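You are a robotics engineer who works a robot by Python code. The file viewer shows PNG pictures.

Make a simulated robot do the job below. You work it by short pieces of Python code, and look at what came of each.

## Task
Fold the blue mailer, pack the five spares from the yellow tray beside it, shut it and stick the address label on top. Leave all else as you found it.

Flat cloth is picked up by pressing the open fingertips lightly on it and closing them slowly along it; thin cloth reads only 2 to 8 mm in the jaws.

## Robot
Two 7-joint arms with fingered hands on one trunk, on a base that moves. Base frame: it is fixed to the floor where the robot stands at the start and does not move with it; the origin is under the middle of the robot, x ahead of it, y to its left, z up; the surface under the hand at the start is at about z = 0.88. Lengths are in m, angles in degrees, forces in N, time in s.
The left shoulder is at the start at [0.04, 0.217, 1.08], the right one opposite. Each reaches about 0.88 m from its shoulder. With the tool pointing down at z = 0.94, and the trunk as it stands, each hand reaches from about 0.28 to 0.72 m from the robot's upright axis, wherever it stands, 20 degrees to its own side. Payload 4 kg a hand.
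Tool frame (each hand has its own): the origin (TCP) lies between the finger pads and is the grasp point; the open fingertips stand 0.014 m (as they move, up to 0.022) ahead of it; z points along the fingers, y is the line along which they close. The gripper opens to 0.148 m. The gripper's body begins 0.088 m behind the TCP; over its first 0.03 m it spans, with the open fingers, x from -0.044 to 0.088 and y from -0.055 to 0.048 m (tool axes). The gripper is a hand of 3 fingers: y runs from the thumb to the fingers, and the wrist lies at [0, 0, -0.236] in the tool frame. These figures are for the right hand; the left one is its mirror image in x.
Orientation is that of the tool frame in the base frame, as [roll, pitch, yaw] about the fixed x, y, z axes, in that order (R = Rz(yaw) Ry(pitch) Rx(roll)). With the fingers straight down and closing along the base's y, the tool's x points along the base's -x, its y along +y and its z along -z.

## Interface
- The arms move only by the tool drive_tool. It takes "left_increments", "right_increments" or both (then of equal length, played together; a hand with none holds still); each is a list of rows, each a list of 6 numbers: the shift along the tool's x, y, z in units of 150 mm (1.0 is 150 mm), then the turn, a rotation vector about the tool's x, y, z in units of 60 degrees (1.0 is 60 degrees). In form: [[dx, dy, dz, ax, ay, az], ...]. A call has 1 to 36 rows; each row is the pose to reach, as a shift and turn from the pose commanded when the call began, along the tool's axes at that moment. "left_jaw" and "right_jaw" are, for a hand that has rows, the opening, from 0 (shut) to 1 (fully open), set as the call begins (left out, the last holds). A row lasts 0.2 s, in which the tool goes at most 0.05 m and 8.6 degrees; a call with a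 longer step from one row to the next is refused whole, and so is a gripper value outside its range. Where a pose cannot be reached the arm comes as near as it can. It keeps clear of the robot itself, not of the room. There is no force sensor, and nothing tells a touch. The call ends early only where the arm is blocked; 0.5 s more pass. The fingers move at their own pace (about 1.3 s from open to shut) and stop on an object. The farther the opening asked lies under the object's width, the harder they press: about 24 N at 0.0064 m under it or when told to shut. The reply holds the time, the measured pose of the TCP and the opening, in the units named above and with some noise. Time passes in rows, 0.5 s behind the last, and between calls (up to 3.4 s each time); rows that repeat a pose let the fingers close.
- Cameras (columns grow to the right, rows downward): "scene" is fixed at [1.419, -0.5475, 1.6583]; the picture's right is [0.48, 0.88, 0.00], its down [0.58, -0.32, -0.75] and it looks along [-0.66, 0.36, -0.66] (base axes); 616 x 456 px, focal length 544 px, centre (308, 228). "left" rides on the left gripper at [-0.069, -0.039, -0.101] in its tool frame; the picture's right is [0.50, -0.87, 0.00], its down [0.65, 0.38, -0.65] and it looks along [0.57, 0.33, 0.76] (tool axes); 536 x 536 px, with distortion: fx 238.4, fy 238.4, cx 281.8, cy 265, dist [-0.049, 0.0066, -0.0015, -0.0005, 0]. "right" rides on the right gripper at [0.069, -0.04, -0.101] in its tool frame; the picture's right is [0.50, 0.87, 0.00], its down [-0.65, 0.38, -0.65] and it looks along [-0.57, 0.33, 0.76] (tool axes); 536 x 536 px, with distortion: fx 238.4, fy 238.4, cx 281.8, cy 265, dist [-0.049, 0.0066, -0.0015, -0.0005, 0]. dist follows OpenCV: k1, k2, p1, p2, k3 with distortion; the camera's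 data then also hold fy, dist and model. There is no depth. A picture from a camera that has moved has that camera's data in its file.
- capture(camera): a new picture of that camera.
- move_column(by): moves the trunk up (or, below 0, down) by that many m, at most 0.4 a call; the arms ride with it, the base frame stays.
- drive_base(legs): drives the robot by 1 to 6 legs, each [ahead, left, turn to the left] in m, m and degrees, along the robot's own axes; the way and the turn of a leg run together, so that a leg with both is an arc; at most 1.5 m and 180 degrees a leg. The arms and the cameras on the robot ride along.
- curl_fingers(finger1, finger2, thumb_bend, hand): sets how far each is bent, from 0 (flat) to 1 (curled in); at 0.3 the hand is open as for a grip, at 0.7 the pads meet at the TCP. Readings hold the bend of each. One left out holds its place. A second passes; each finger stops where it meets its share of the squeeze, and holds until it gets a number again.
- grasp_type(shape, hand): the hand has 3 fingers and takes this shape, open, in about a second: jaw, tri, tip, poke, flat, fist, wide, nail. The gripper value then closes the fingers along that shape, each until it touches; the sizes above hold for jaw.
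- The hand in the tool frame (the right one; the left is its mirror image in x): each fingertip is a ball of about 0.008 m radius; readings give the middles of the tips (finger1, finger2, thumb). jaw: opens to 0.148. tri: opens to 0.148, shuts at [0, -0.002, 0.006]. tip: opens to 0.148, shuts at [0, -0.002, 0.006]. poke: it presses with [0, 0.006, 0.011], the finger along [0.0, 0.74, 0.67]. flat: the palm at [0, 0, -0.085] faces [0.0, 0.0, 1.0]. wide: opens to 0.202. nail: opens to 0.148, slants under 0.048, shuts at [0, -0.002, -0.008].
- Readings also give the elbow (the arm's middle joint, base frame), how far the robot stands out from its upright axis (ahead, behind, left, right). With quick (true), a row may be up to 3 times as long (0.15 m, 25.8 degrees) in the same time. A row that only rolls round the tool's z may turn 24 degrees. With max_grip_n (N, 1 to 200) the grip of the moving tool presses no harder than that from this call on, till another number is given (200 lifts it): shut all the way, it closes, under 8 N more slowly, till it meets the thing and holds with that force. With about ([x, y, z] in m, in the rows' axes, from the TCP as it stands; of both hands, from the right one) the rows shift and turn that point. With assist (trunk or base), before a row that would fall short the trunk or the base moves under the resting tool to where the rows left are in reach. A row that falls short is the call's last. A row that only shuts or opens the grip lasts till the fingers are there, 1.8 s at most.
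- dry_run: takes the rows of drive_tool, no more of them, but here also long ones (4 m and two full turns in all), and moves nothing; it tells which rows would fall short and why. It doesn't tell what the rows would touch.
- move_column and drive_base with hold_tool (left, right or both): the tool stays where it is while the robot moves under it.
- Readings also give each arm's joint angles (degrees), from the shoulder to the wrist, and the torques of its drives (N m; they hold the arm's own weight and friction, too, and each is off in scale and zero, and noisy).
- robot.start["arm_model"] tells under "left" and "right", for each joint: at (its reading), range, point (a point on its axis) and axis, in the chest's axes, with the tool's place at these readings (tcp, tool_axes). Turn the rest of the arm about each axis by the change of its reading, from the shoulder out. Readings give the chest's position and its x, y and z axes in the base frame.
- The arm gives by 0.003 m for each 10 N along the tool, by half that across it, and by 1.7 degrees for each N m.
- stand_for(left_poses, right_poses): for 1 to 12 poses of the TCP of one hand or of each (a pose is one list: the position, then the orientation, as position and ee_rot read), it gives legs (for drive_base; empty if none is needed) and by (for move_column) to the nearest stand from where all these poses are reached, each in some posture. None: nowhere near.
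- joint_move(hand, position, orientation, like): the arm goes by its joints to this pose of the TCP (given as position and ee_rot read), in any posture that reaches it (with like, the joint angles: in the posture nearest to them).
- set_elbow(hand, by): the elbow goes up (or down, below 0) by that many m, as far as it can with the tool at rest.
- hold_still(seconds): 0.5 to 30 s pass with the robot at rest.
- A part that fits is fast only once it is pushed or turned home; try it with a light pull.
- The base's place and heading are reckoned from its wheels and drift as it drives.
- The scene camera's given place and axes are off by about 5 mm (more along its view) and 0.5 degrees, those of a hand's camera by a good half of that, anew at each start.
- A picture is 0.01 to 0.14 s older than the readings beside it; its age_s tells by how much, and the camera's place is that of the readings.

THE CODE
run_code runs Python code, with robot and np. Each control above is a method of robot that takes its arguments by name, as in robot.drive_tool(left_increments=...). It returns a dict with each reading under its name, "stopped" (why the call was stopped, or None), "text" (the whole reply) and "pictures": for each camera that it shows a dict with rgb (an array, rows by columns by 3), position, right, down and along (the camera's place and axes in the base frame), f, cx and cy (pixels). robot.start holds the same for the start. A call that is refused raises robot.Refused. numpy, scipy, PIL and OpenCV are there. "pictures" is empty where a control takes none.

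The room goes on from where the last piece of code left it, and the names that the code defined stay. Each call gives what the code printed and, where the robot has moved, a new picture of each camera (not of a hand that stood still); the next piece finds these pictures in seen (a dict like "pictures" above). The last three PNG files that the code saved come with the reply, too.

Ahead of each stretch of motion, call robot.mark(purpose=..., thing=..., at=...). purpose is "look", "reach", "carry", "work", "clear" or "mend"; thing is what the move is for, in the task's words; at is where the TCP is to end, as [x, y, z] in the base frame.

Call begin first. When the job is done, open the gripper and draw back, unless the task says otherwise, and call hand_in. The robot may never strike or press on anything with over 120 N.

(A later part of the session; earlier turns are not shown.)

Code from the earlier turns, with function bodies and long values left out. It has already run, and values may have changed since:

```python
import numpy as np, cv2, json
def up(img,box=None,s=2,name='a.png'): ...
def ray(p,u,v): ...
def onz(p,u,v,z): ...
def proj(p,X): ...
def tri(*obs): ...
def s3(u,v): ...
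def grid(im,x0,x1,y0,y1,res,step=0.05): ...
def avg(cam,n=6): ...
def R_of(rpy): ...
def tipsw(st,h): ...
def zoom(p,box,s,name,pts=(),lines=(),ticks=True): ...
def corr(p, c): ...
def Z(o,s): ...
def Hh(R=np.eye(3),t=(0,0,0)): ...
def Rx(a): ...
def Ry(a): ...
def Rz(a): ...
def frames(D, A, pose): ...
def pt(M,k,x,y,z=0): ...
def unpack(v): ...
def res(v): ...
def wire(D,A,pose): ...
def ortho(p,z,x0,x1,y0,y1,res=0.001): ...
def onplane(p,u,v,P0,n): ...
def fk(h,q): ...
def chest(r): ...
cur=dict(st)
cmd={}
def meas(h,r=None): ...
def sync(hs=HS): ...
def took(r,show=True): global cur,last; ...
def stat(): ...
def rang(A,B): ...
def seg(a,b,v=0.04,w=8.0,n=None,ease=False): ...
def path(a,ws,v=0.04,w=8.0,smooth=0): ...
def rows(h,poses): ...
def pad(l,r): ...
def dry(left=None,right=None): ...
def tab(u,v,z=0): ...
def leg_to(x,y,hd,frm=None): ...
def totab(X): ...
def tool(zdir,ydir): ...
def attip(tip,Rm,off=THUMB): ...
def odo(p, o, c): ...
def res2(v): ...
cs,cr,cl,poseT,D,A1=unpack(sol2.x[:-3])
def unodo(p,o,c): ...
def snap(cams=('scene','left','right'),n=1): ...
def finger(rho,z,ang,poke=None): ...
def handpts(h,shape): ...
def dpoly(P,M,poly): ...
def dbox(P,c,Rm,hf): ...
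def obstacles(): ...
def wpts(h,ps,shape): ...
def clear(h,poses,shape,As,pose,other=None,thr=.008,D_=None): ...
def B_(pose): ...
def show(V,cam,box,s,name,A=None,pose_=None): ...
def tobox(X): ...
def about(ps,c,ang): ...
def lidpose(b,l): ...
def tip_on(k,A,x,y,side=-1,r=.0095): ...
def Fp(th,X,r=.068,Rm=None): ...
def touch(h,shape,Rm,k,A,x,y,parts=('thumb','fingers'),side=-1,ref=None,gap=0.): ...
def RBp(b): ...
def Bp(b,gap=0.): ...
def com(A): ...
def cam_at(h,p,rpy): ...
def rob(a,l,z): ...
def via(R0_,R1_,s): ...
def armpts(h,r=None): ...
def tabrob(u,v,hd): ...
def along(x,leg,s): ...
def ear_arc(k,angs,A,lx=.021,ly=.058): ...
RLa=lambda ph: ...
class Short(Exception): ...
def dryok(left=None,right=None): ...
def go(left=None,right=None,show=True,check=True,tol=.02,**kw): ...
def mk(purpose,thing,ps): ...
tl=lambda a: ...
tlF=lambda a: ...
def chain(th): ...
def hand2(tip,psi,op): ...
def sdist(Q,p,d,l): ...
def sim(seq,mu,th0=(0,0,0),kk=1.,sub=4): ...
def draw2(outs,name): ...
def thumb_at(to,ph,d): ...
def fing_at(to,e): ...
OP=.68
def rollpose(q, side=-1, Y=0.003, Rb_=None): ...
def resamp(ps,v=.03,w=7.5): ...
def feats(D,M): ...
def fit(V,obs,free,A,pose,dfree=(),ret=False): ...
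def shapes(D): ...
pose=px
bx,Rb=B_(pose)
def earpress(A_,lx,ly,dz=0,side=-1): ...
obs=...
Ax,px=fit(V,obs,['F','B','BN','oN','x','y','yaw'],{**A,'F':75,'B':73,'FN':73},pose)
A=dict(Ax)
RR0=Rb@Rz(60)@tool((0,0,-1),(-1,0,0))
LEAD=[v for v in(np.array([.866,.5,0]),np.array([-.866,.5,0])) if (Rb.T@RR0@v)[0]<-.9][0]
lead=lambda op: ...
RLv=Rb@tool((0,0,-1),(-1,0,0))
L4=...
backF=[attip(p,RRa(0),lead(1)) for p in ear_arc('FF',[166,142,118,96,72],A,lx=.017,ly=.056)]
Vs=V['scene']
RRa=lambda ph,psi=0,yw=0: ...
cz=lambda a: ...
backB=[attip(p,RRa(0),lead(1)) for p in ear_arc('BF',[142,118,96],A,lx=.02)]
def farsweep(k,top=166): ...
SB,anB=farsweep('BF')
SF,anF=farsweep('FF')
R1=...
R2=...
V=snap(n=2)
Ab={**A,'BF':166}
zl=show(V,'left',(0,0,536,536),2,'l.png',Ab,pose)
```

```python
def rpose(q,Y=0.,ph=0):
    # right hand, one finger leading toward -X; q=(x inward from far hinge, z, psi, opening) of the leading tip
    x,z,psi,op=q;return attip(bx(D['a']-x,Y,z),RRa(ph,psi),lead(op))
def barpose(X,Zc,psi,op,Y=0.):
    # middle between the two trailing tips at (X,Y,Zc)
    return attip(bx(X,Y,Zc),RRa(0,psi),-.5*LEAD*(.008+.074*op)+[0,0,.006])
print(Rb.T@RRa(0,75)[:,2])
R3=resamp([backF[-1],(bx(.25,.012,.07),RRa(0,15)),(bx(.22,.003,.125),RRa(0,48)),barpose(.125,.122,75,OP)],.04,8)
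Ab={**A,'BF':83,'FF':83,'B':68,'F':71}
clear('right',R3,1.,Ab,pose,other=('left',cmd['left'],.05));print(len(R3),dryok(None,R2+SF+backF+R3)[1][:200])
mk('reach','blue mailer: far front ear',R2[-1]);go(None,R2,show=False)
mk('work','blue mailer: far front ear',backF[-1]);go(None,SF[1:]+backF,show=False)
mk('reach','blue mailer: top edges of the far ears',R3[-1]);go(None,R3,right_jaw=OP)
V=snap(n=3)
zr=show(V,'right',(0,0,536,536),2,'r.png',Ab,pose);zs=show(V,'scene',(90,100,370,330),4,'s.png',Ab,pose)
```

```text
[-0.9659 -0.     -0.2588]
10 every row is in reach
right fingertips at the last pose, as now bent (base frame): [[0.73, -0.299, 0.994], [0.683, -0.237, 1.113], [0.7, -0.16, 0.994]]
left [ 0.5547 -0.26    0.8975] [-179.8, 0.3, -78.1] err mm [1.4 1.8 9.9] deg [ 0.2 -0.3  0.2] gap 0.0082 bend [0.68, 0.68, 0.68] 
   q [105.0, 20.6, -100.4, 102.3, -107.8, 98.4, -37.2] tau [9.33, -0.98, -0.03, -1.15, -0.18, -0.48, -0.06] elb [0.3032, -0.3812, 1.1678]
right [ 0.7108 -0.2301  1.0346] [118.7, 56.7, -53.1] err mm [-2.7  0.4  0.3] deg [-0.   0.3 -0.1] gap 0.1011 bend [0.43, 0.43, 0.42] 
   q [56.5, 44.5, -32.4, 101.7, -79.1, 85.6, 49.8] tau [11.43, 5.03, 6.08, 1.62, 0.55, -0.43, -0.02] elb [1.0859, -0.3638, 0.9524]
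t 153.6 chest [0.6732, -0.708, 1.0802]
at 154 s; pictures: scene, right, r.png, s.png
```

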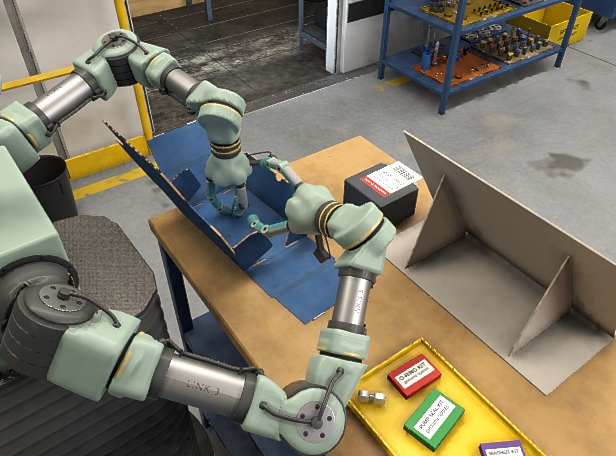

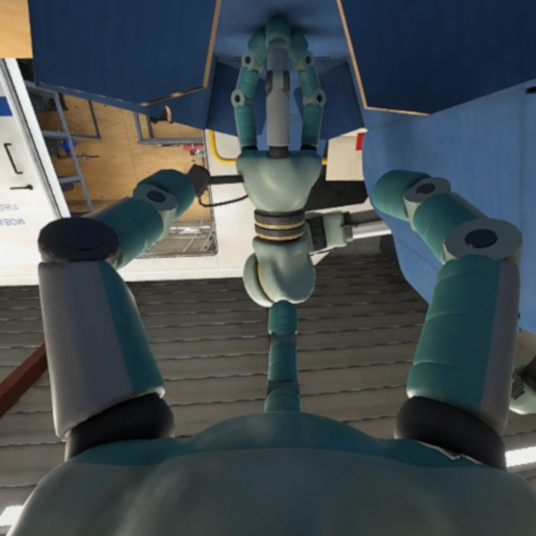

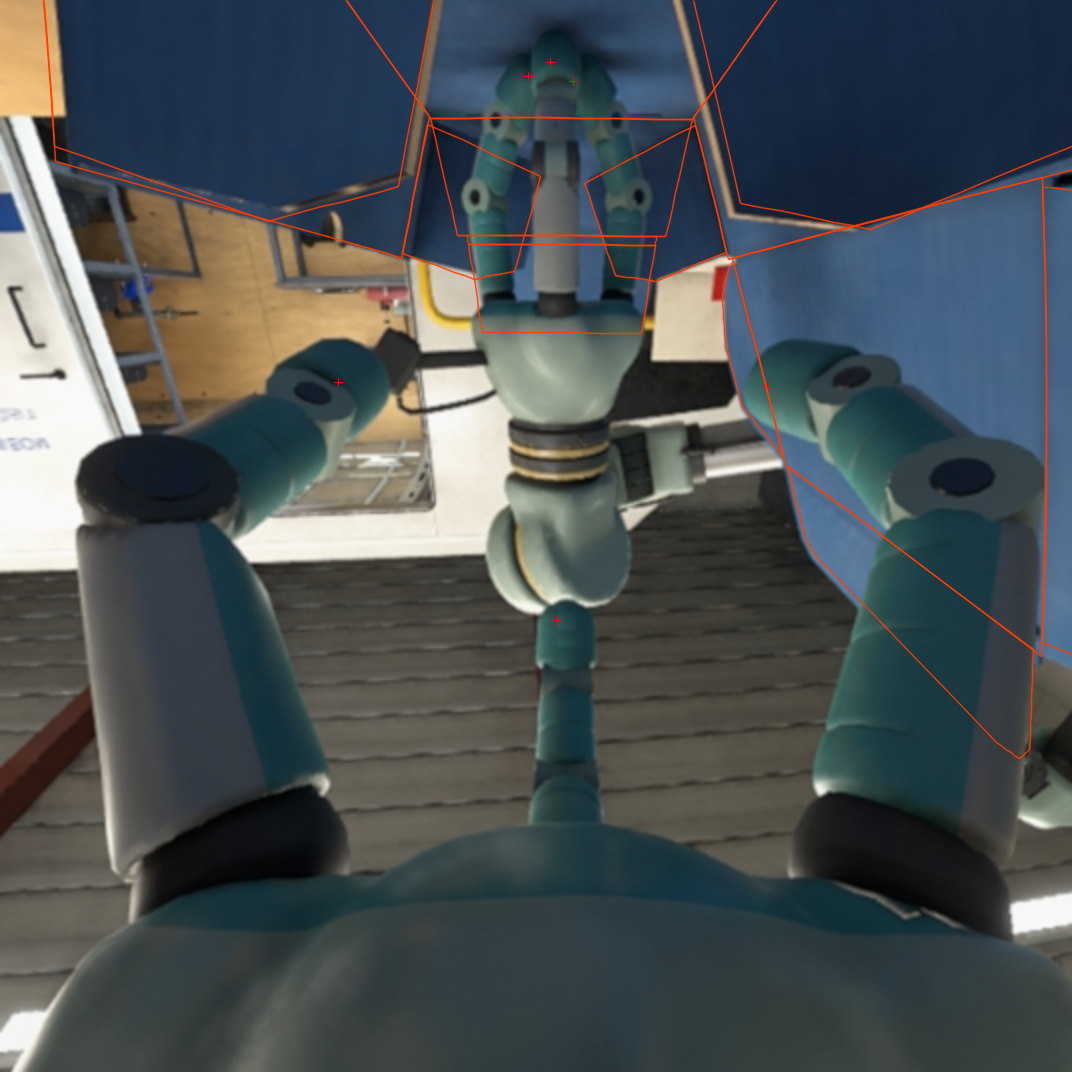

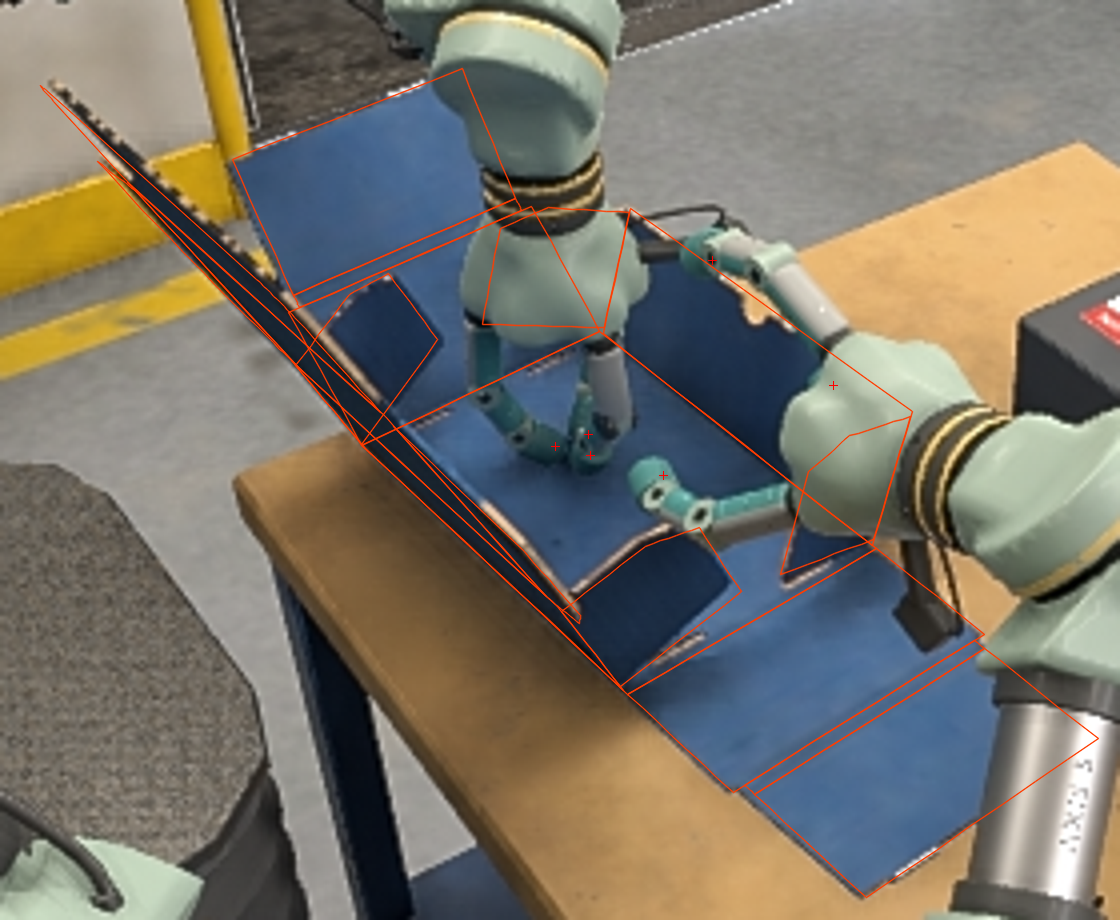

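```python
mk('reach','blue mailer: far ears (elbow clear of the table)',cmd['right'])
took(robot.set_elbow(hand='right',by=.17))
V=snap(n=3)
zr=show(V,'right',(0,0,536,240),2,'r.png',None,pose);zs=show(V,'scene',(200,170,340,290),8,'s.png',None,pose)
```

```text
left [ 0.555  -0.2596  0.8977] [-179.7, 0.4, -78.2] err mm [ 1.7  2.2 10.1] deg [ 0.3 -0.4  0.3] gap 0.0069 bend [0.68, 0.68, 0.68] 
   q [105.6, 20.6, -100.7, 102.2, -107.2, 98.2, -37.3] tau [8.08, -0.16, 0.73, -0.35, -0.05, -0.27, 0.08] elb [0.3019, -0.3843, 1.1643]
right [ 0.7104 -0.2307  1.0366] [118.3, 56.7, -53.4] err mm [-3.1 -0.2  2.3] deg [-0.2  0.2 -0. ] gap 0.1011 bend [0.43, 0.43, 0.42] 
   q [100.2, 56.9, -100.8, 101.6, -27.8, 58.7, 22.7] tau [11.7, -1.47, 7.61, -0.3, 0.65, 0.13, -0.04] elb [1.1359, -0.3786, 1.1098]
t 155.9 chest [0.6735, -0.7087, 1.078]
at 156 s; pictures: scene, r.png, s.png
```

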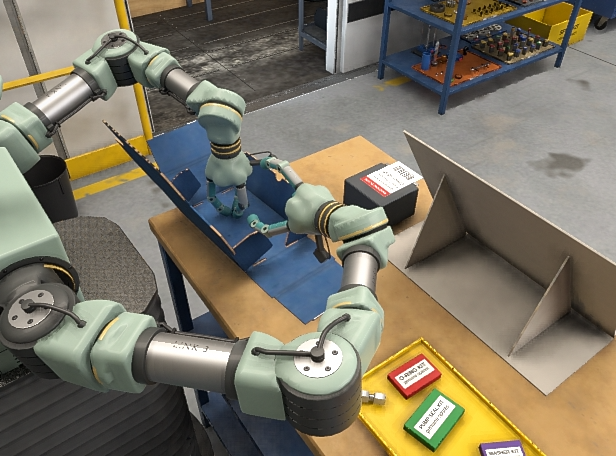

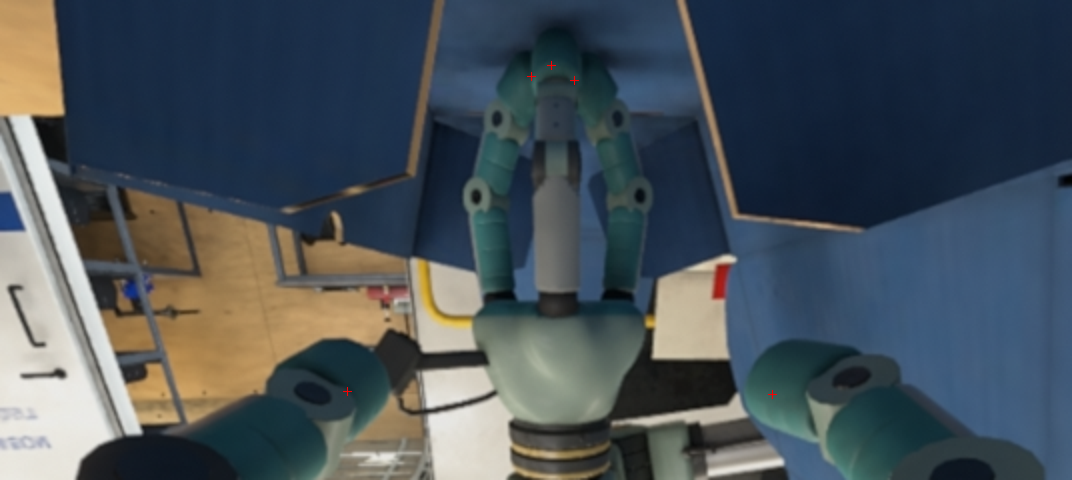

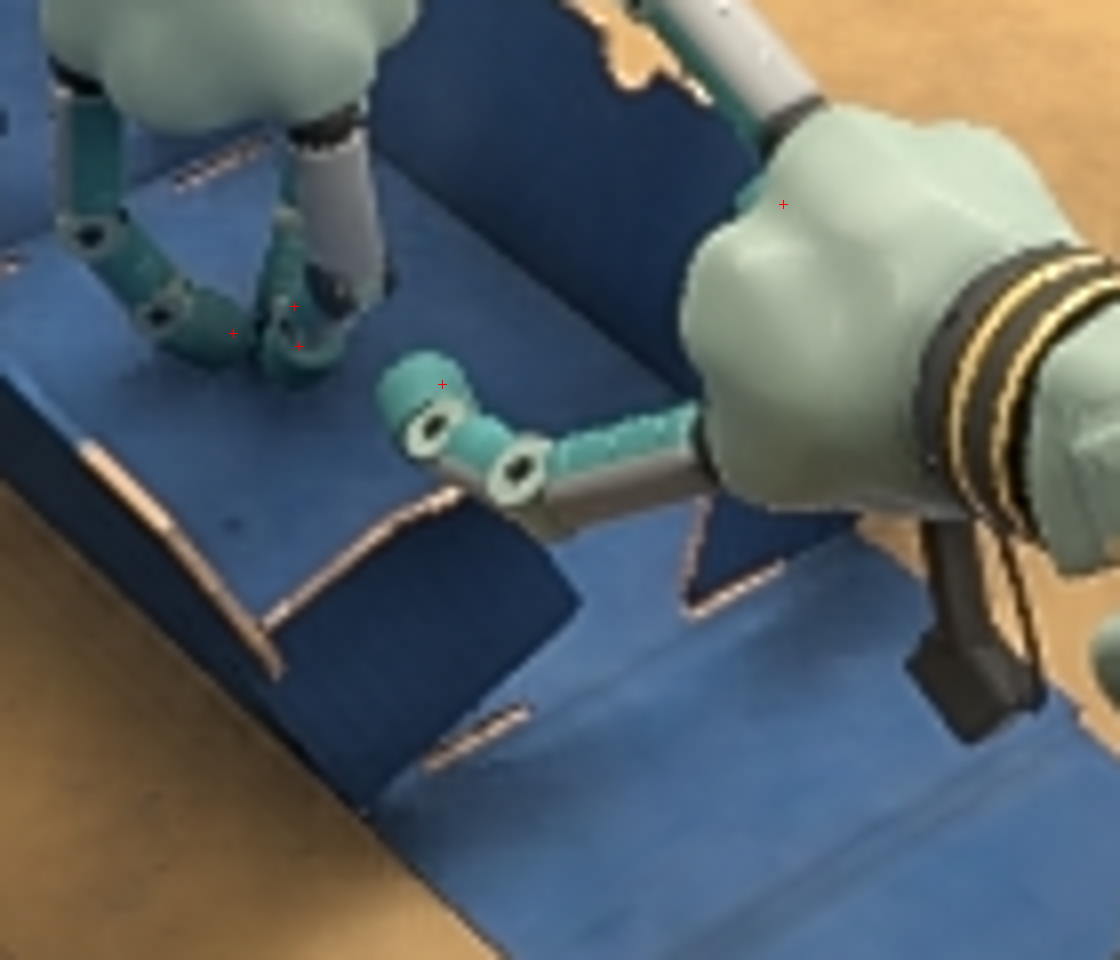

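```python
obs={'right':{'FF2m':zr(413,174),'FF3m':zr(283,210),'BF2m':zr(734,216),'BF3m':zr(865,231)},'scene':{'BF1o':zs(580,603),'BF3m':zs(392,520),'BF4m':zs(266,628),'FF1o':zs(688,603),'slFR':zs(480,740)}}
Ax,px=fit(V,obs,['F','B','FF','BF','x','y','yaw'],Ab,pose)
A=dict(Ax)
def dense(P,rr,n=5):
    out=[]
    for k in range(0,len(P),10):
        Q=P[k:k+10];out+=[np.linspace(Q[i],Q[i+1],n,endpoint=False) for i in range(9)]+[Q[-1:]]
    return np.concatenate(out)
def barcontact(A_,op,X=.108,psi=75,Y=0):
    M=frames(D,A_,pose);S=shapes(D);res=[]
    for k in('FF','BF'):
        lo,hi=.075,.13
        for _ in range(18):
            z=(lo+hi)/2;W=wpts('right',barpose(X,z,psi,op,Y),op);P=np.r_[dense(*W['thumb']),dense(*W['fingers'])];dd=dpoly(P,M[k],S[k])-.009
            if dd.min()<0: lo=z
            else: hi=z
        q=P[dd.argmin()];loc=np.linalg.inv(M[k])@[*q,1];res.append((round(z,4),loc[:3].round(4),tobox(q).round(4)))
    return res
for b,op in[(None,.95),(None,.85),(78,.73),(78,.65),(85.5,.52),(85.5,.42),(93,.32),(93,.22)]:
    A_=A if b is None else {**A,'F':b,'B':b};print(b,op,barcontact(A_,op))
```

```text
fit {'F': (73.0, 0.6), 'B': (67.6, 0.7), 'FF': (81.7, 2.0), 'BF': (91.4, 2.1), 'x': (0.5929, 0.0019), 'y': (-0.2587, 0.0037), 'yaw': (13.0, 1.6)} rms 1.39 table [0.1398 0.1566 0.8826]
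None 0.95 [(0.0891, array([-0.0865,  0.0424,  0.0027]), array([0.1236, 0.0648, 0.0951])), (0.0959, array([0.0862, 0.0504, 0.0031]), array([ 0.1158, -0.0663,  0.0988]))]
None 0.85 [(0.0917, array([-0.0865,  0.0466,  0.0026]), array([0.1243, 0.0608, 0.0963])), (0.0965, array([0.0842, 0.0551, 0.0027]), array([ 0.1161, -0.0611,  0.0988]))]
78 0.73 [(0.0905, array([-0.0867,  0.0437,  0.0019]), array([0.1245, 0.0555, 0.0939])), (0.0921, array([0.0865, 0.0444, 0.0028]), array([ 0.1163, -0.0546,  0.0938]))]
78 0.65 [(0.092, array([-0.0866,  0.0475,  0.0025]), array([0.1245, 0.0517, 0.0945])), (0.0935, array([0.0869, 0.0486, 0.0007]), array([ 0.1183, -0.0505,  0.0951]))]
85.5 0.52 [(0.0884, array([-0.0869,  0.0415, -0.0001]), array([0.1262, 0.0459, 0.0899])), (0.0892, array([0.0869, 0.0436, 0.001 ]), array([ 0.1181, -0.0434,  0.09  ]))]
85.5 0.42 [(0.0896, array([-0.0868,  0.0465,  0.0011]), array([0.1257, 0.0408, 0.0902])), (0.0901, array([0.0868, 0.0493, 0.0011]), array([ 0.1179, -0.0377,  0.0904]))]
93 0.32 [(0.0851, array([-0.0869,  0.039 , -0.0034]), array([0.1291, 0.0374, 0.0848])), (0.0848, array([ 0.0869,  0.0417, -0.0023]), array([ 0.1214, -0.0338,  0.0846]))]
93 0.22 [(0.0857, array([-0.0868,  0.0435, -0.0041]), array([0.1304, 0.033 , 0.0845])), (0.0851, array([ 0.0869,  0.0464, -0.0039]), array([ 0.1229, -0.029 ,  0.0843]))]
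at 156 s; pictures: none, as the robot has not moved
```

```python
R4=resamp([cmd['right'],barpose(.098,.108,75,.95,-.002)],.015)+resamp([barpose(.098,.108,75,.95,-.002),barpose(.098,.089,75,.95,-.002)],.007)
clear('right',R4,.95,A,pose,other=('left',cmd['left'],.05))
mk('reach','blue mailer: top edges of the far ears',R4[-1]);go(None,R4,right_jaw=.95)
V=snap(n=2);print([tobox(p).round(4) for p in tipsw(cur,'right')])
zr=show(V,'right',(0,0,536,300),2,'r.png',A,pose);zs=show(V,'scene',(200,170,340,290),8,'s.png',A,pose)
```

```text
right ('fingers', 'BF') min -3.3 mm at 4 rows 3 - 4
   right ('thumb', 'FF') min 2.6 mm at 4 rows 4 - 4
left [ 0.5551 -0.2601  0.8977] [-179.8, 0.1, -78.0] err mm [ 1.8  1.7 10.1] deg [ 0.2 -0.1  0.1] gap 0.0068 bend [0.68, 0.68, 0.68] 
   q [105.5, 20.5, -100.7, 102.1, -107.1, 98.2, -37.4] tau [8.23, 0.16, -0.26, -0.73, -0.27, -0.39, 0.06] elb [0.3019, -0.3843, 1.1643]
right [ 0.6812 -0.2404  1.0102] [118.3, 56.6, -53.4] err mm [-3.8 -1.7 -0.8] deg [-0.2  0.2  0.1] gap 0.1402 bend [0.32, 0.32, 0.32] 
   q [96.8, 54.5, -100.4, 104.7, -27.0, 51.5, 24.0] tau [11.97, 0.24, 7.58, 0.1, 0.52, 0.03, 0.02] elb [1.121, -0.3657, 1.102]
t 157.5 chest [0.6734, -0.7088, 1.0781]
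[array([ 0.0943, -0.0711,  0.088 ]), array([ 0.063 , -0.0023,  0.2014]), array([0.0935, 0.0643, 0.0882])]
at 158 s; pictures: scene, right, r.png, s.png
```

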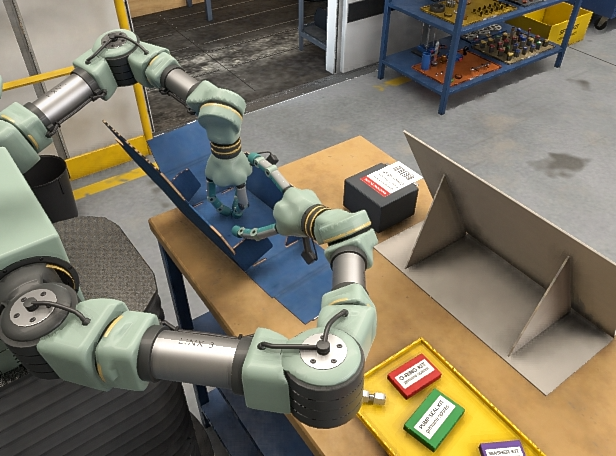

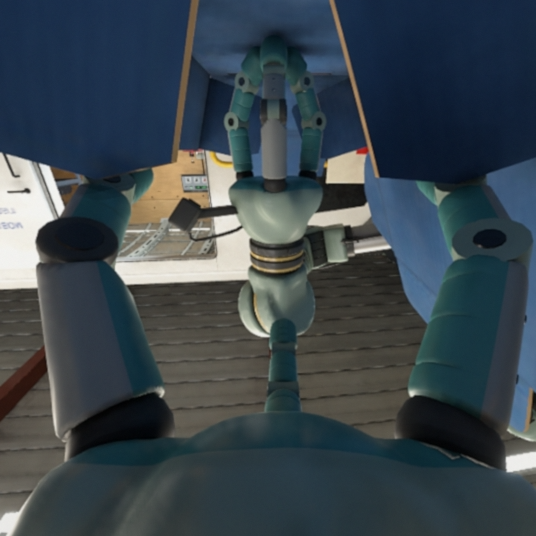

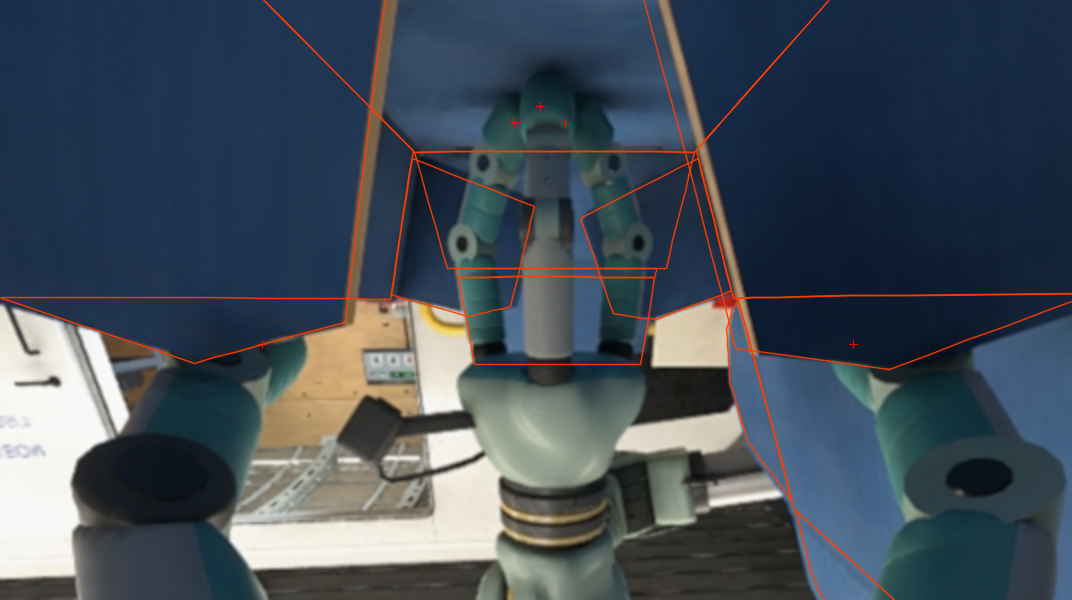

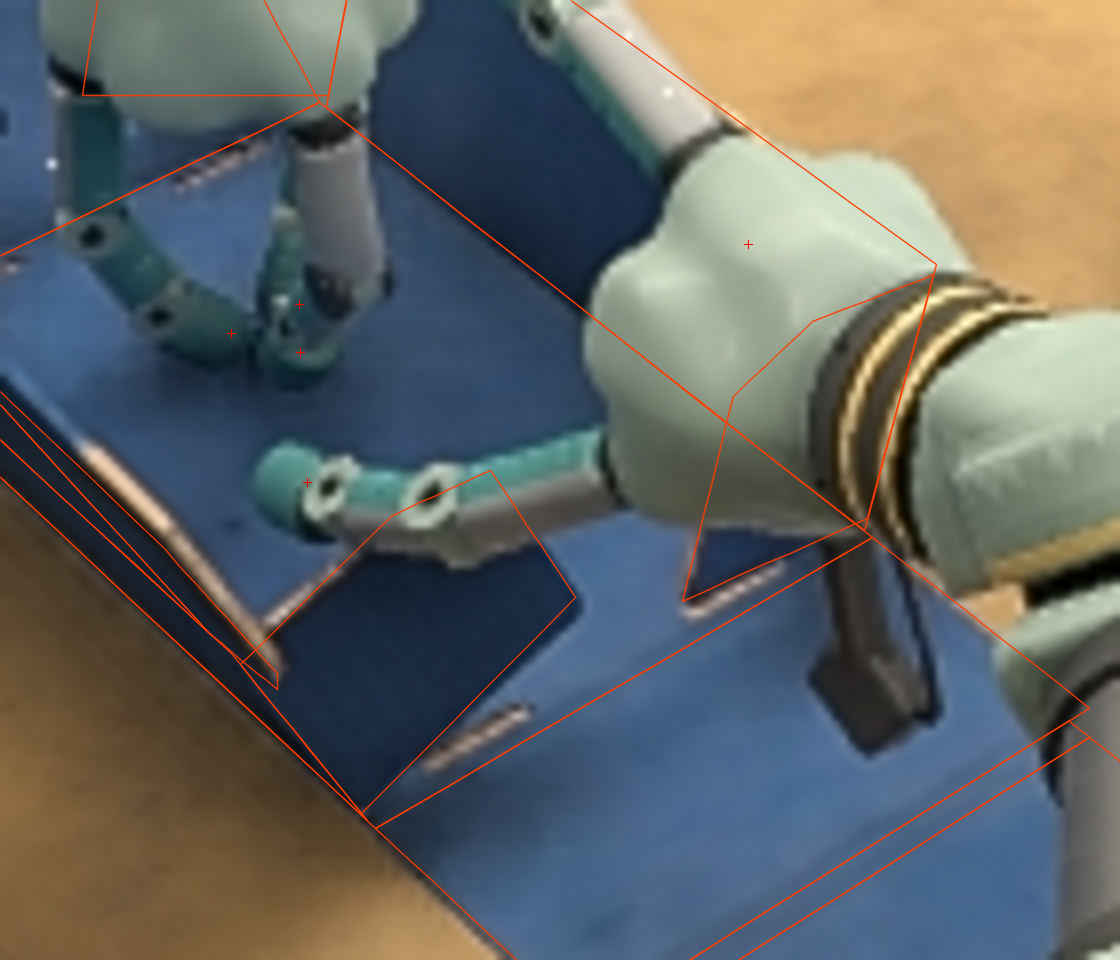

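```python
mk('work','blue mailer: front and back walls upright',barpose(.100,.077,75,.3))
go(None,[barpose(.099,.081,75,.95,-.002)],check=False);print([tobox(p).round(4) for p in tipsw(cur,'right')])
V=snap(('right',),n=1);show(V,'right',(0,0,536,300),2,'r0.png',A,pose)
for op,z in[(.82,.081),(.69,.080)]:
    go(None,[barpose(.100,z,75,op,-.001)],right_jaw=op,check=False);print([tobox(p).round(4) for p in tipsw(cur,'right')])
V=snap(n=2);Ab={**A,'F':80,'B':80}
zr=show(V,'right',(0,0,536,300),2,'r.png',Ab,pose);zs=show(V,'scene',(200,170,340,290),8,'s.png',Ab,pose)
```

```text
left [ 0.5551 -0.26    0.8976] [-179.7, 0.3, -78.2] err mm [ 1.8  1.8 10. ] deg [ 0.3 -0.3  0.3] gap 0.0073 bend [0.68, 0.68, 0.68] 
   q [105.5, 20.5, -100.7, 102.2, -107.2, 98.1, -37.4] tau [9.34, -0.07, 0.25, -0.37, -0.08, -0.09, 0.01] elb [0.3007, -0.3842, 1.1659]
right [ 0.6822 -0.2399  1.0042] [118.5, 56.5, -53.3] err mm [-3.8 -1.4  1.2] deg [-0.1  0.3  0.1] gap 0.1397 bend [0.33, 0.32, 0.32] 
   q [96.3, 54.5, -100.5, 104.4, -27.2, 51.7, 23.6] tau [10.1, -0.88, 4.38, 0.29, -0.27, -0.17, -0.2] elb [1.1204, -0.3641, 1.0998]
t 158.4 chest [0.6749, -0.7087, 1.0763]
[array([ 0.0935, -0.0706,  0.0862]), array([ 0.0639, -0.0019,  0.1953]), array([0.0948, 0.0646, 0.0821])]
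left [ 0.5548 -0.2598  0.8976] [-179.9, 0.4, -78.2] err mm [ 1.5  2.  10. ] deg [ 0.1 -0.4  0.3] gap 0.0079 bend [0.68, 0.68, 0.68] 
   q [104.8, 20.5, -101.1, 102.4, -107.8, 97.6, -36.9] tau [9.17, 0.13, 0.13, -0.67, 0.05, -0.19, 0.0] elb [0.3011, -0.3824, 1.1681]
right [ 0.6848 -0.238   1.0015] [118.5, 56.1, -53.2] err mm [-3.2 -1.   3.2] deg [-0.1  0.6  0.5] gap 0.1233 bend [0.39, 0.37, 0.36] 
   q [95.1, 54.5, -100.8, 103.9, -27.1, 52.0, 22.0] tau [9.3, 0.36, 4.58, 0.27, -0.48, -0.17, -0.39] elb [1.1229, -0.3626, 1.1003]
t 159.2 chest [0.6732, -0.7093, 1.0838]
[array([ 0.0945, -0.0616,  0.089 ]), array([ 0.0701, -0.0013,  0.1847]), array([0.0964, 0.0588, 0.0823])]
left [ 0.5549 -0.2599  0.8978] [-179.9, 0.4, -78.2] err mm [ 1.6  1.9 10.2] deg [ 0.1 -0.4  0.3] gap 0.0064 bend [0.68, 0.68, 0.68] 
   q [104.8, 20.5, -101.0, 102.3, -107.8, 97.6, -36.9] tau [8.69, -0.71, 0.24, -1.23, 0.0, -0.09, 0.01] elb [0.3022, -0.3816, 1.1704]
right [ 0.6868 -0.2359  0.9998] [118.3, 56.0, -53.4] err mm [-2.4  0.8  7.1] deg [-0.2  0.5  0.6] gap 0.0956 bend [0.47, 0.43, 0.43] 
   q [94.6, 54.6, -100.8, 103.3, -27.3, 52.6, 21.6] tau [7.72, -0.99, 1.14, 1.03, -1.3, -0.4, -0.78] elb [1.1223, -0.3639, 1.0971]
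t 160.2 chest [0.6732, -0.7096, 1.0835]
[array([ 0.0949, -0.0473,  0.0991]), array([0.0745, 0.0002, 0.1716]), array([0.0984, 0.0523, 0.086 ])]
at 161 s; pictures: scene, right, r0.png, r.png, s.png
```

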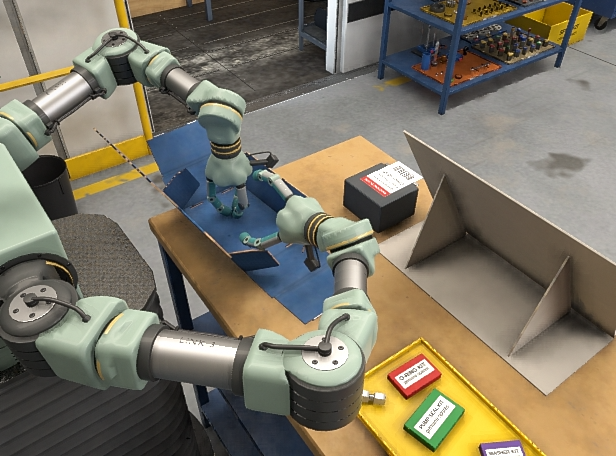

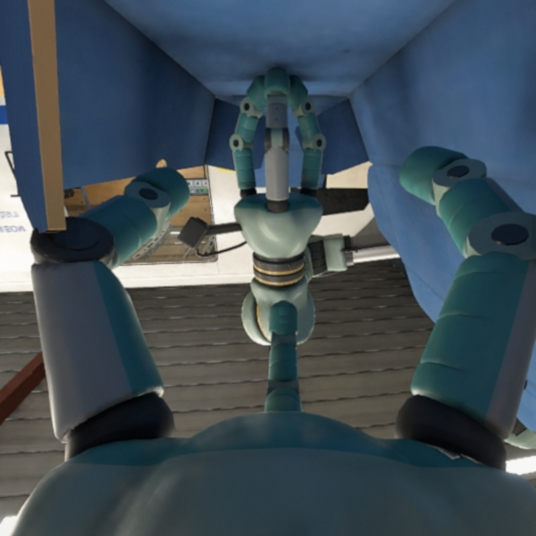

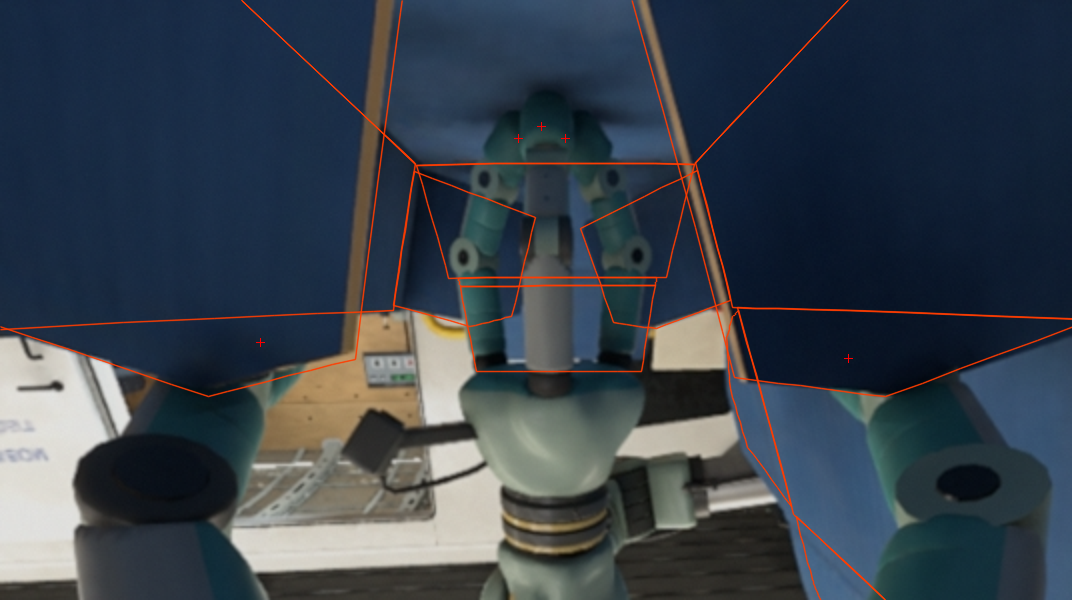

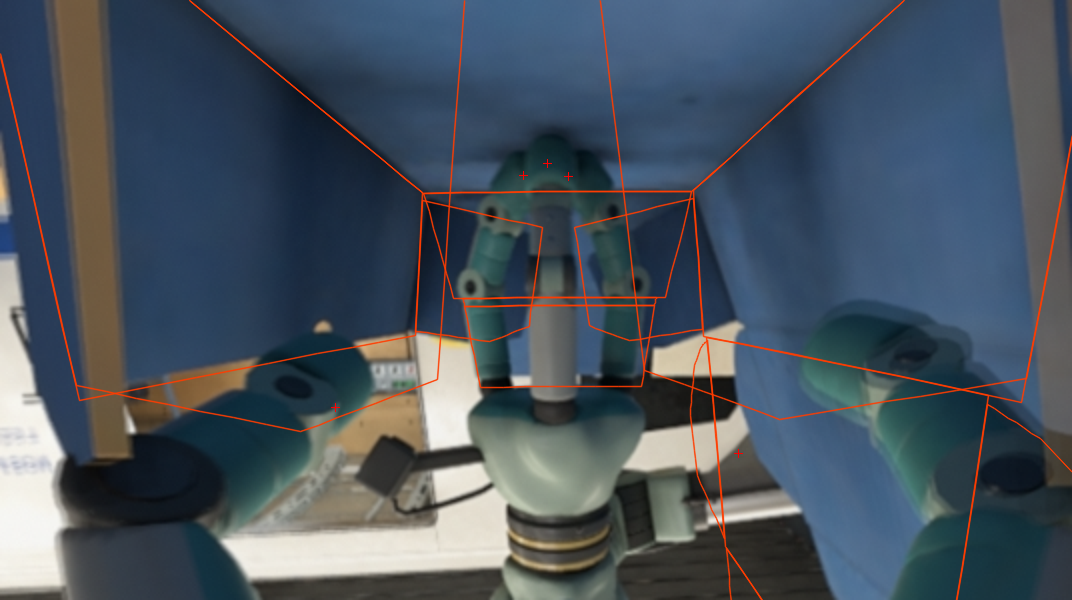

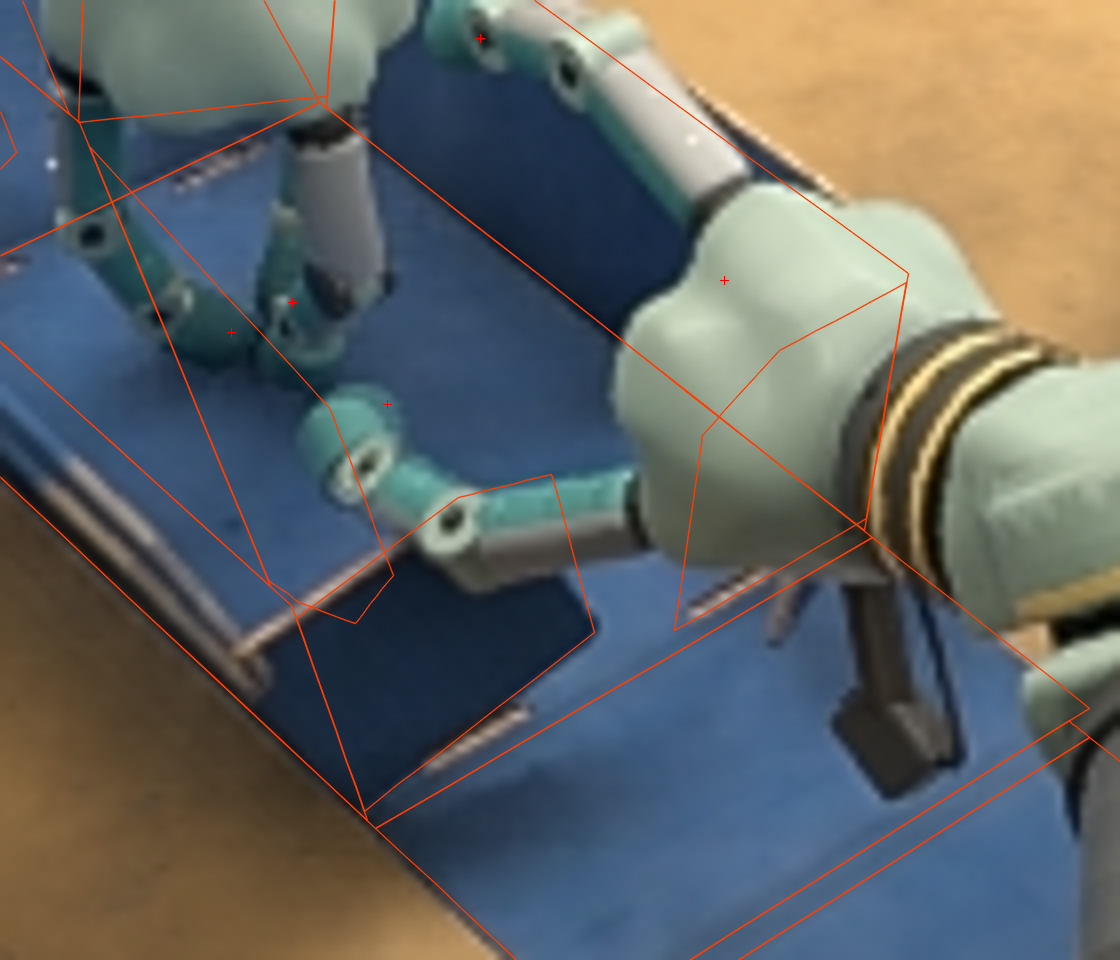

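```python
V0=snap(n=1)
zr=show(V0,'right',(0,0,536,300),2,'r0.png',None,pose)
mk('mend','blue mailer: far ears released',barpose(.11,.118,75,.69))
go(None,resamp([cmd['right'],barpose(.105,.118,75,.69)],.015))
V=snap(n=2)
zr=show(V,'right',(0,0,536,300),2,'r.png',A,pose);zs=show(V,'scene',(80,100,360,330),4,'s.png',A,pose)
```

```text
left [ 0.5554 -0.259   0.8963] [-179.9, 0.5, -78.2] err mm [2.1 2.8 8.7] deg [ 0.1 -0.5  0.3] gap 0.0069 bend [0.68, 0.68, 0.68] 
   q [104.8, 20.6, -101.0, 102.5, -107.8, 97.5, -36.8] tau [9.38, -0.96, -0.13, -0.94, -0.12, -0.26, 0.03] elb [0.305, -0.3801, 1.1707]
right [ 0.6903 -0.2345  1.0315] [118.5, 56.6, -53.4] err mm [-3.5  0.2  0.8] deg [0.  0.2 0.1] gap 0.1028 bend [0.42, 0.43, 0.42] 
   q [98.1, 55.1, -99.8, 103.2, -27.7, 54.5, 24.4] tau [11.33, -0.96, 8.29, 0.01, 0.53, 0.13, -0.05] elb [1.1251, -0.3671, 1.1108]
t 162.3 chest [0.6732, -0.7089, 1.0833]
at 162 s; pictures: scene, right, r0.png, r.png, s.png
```

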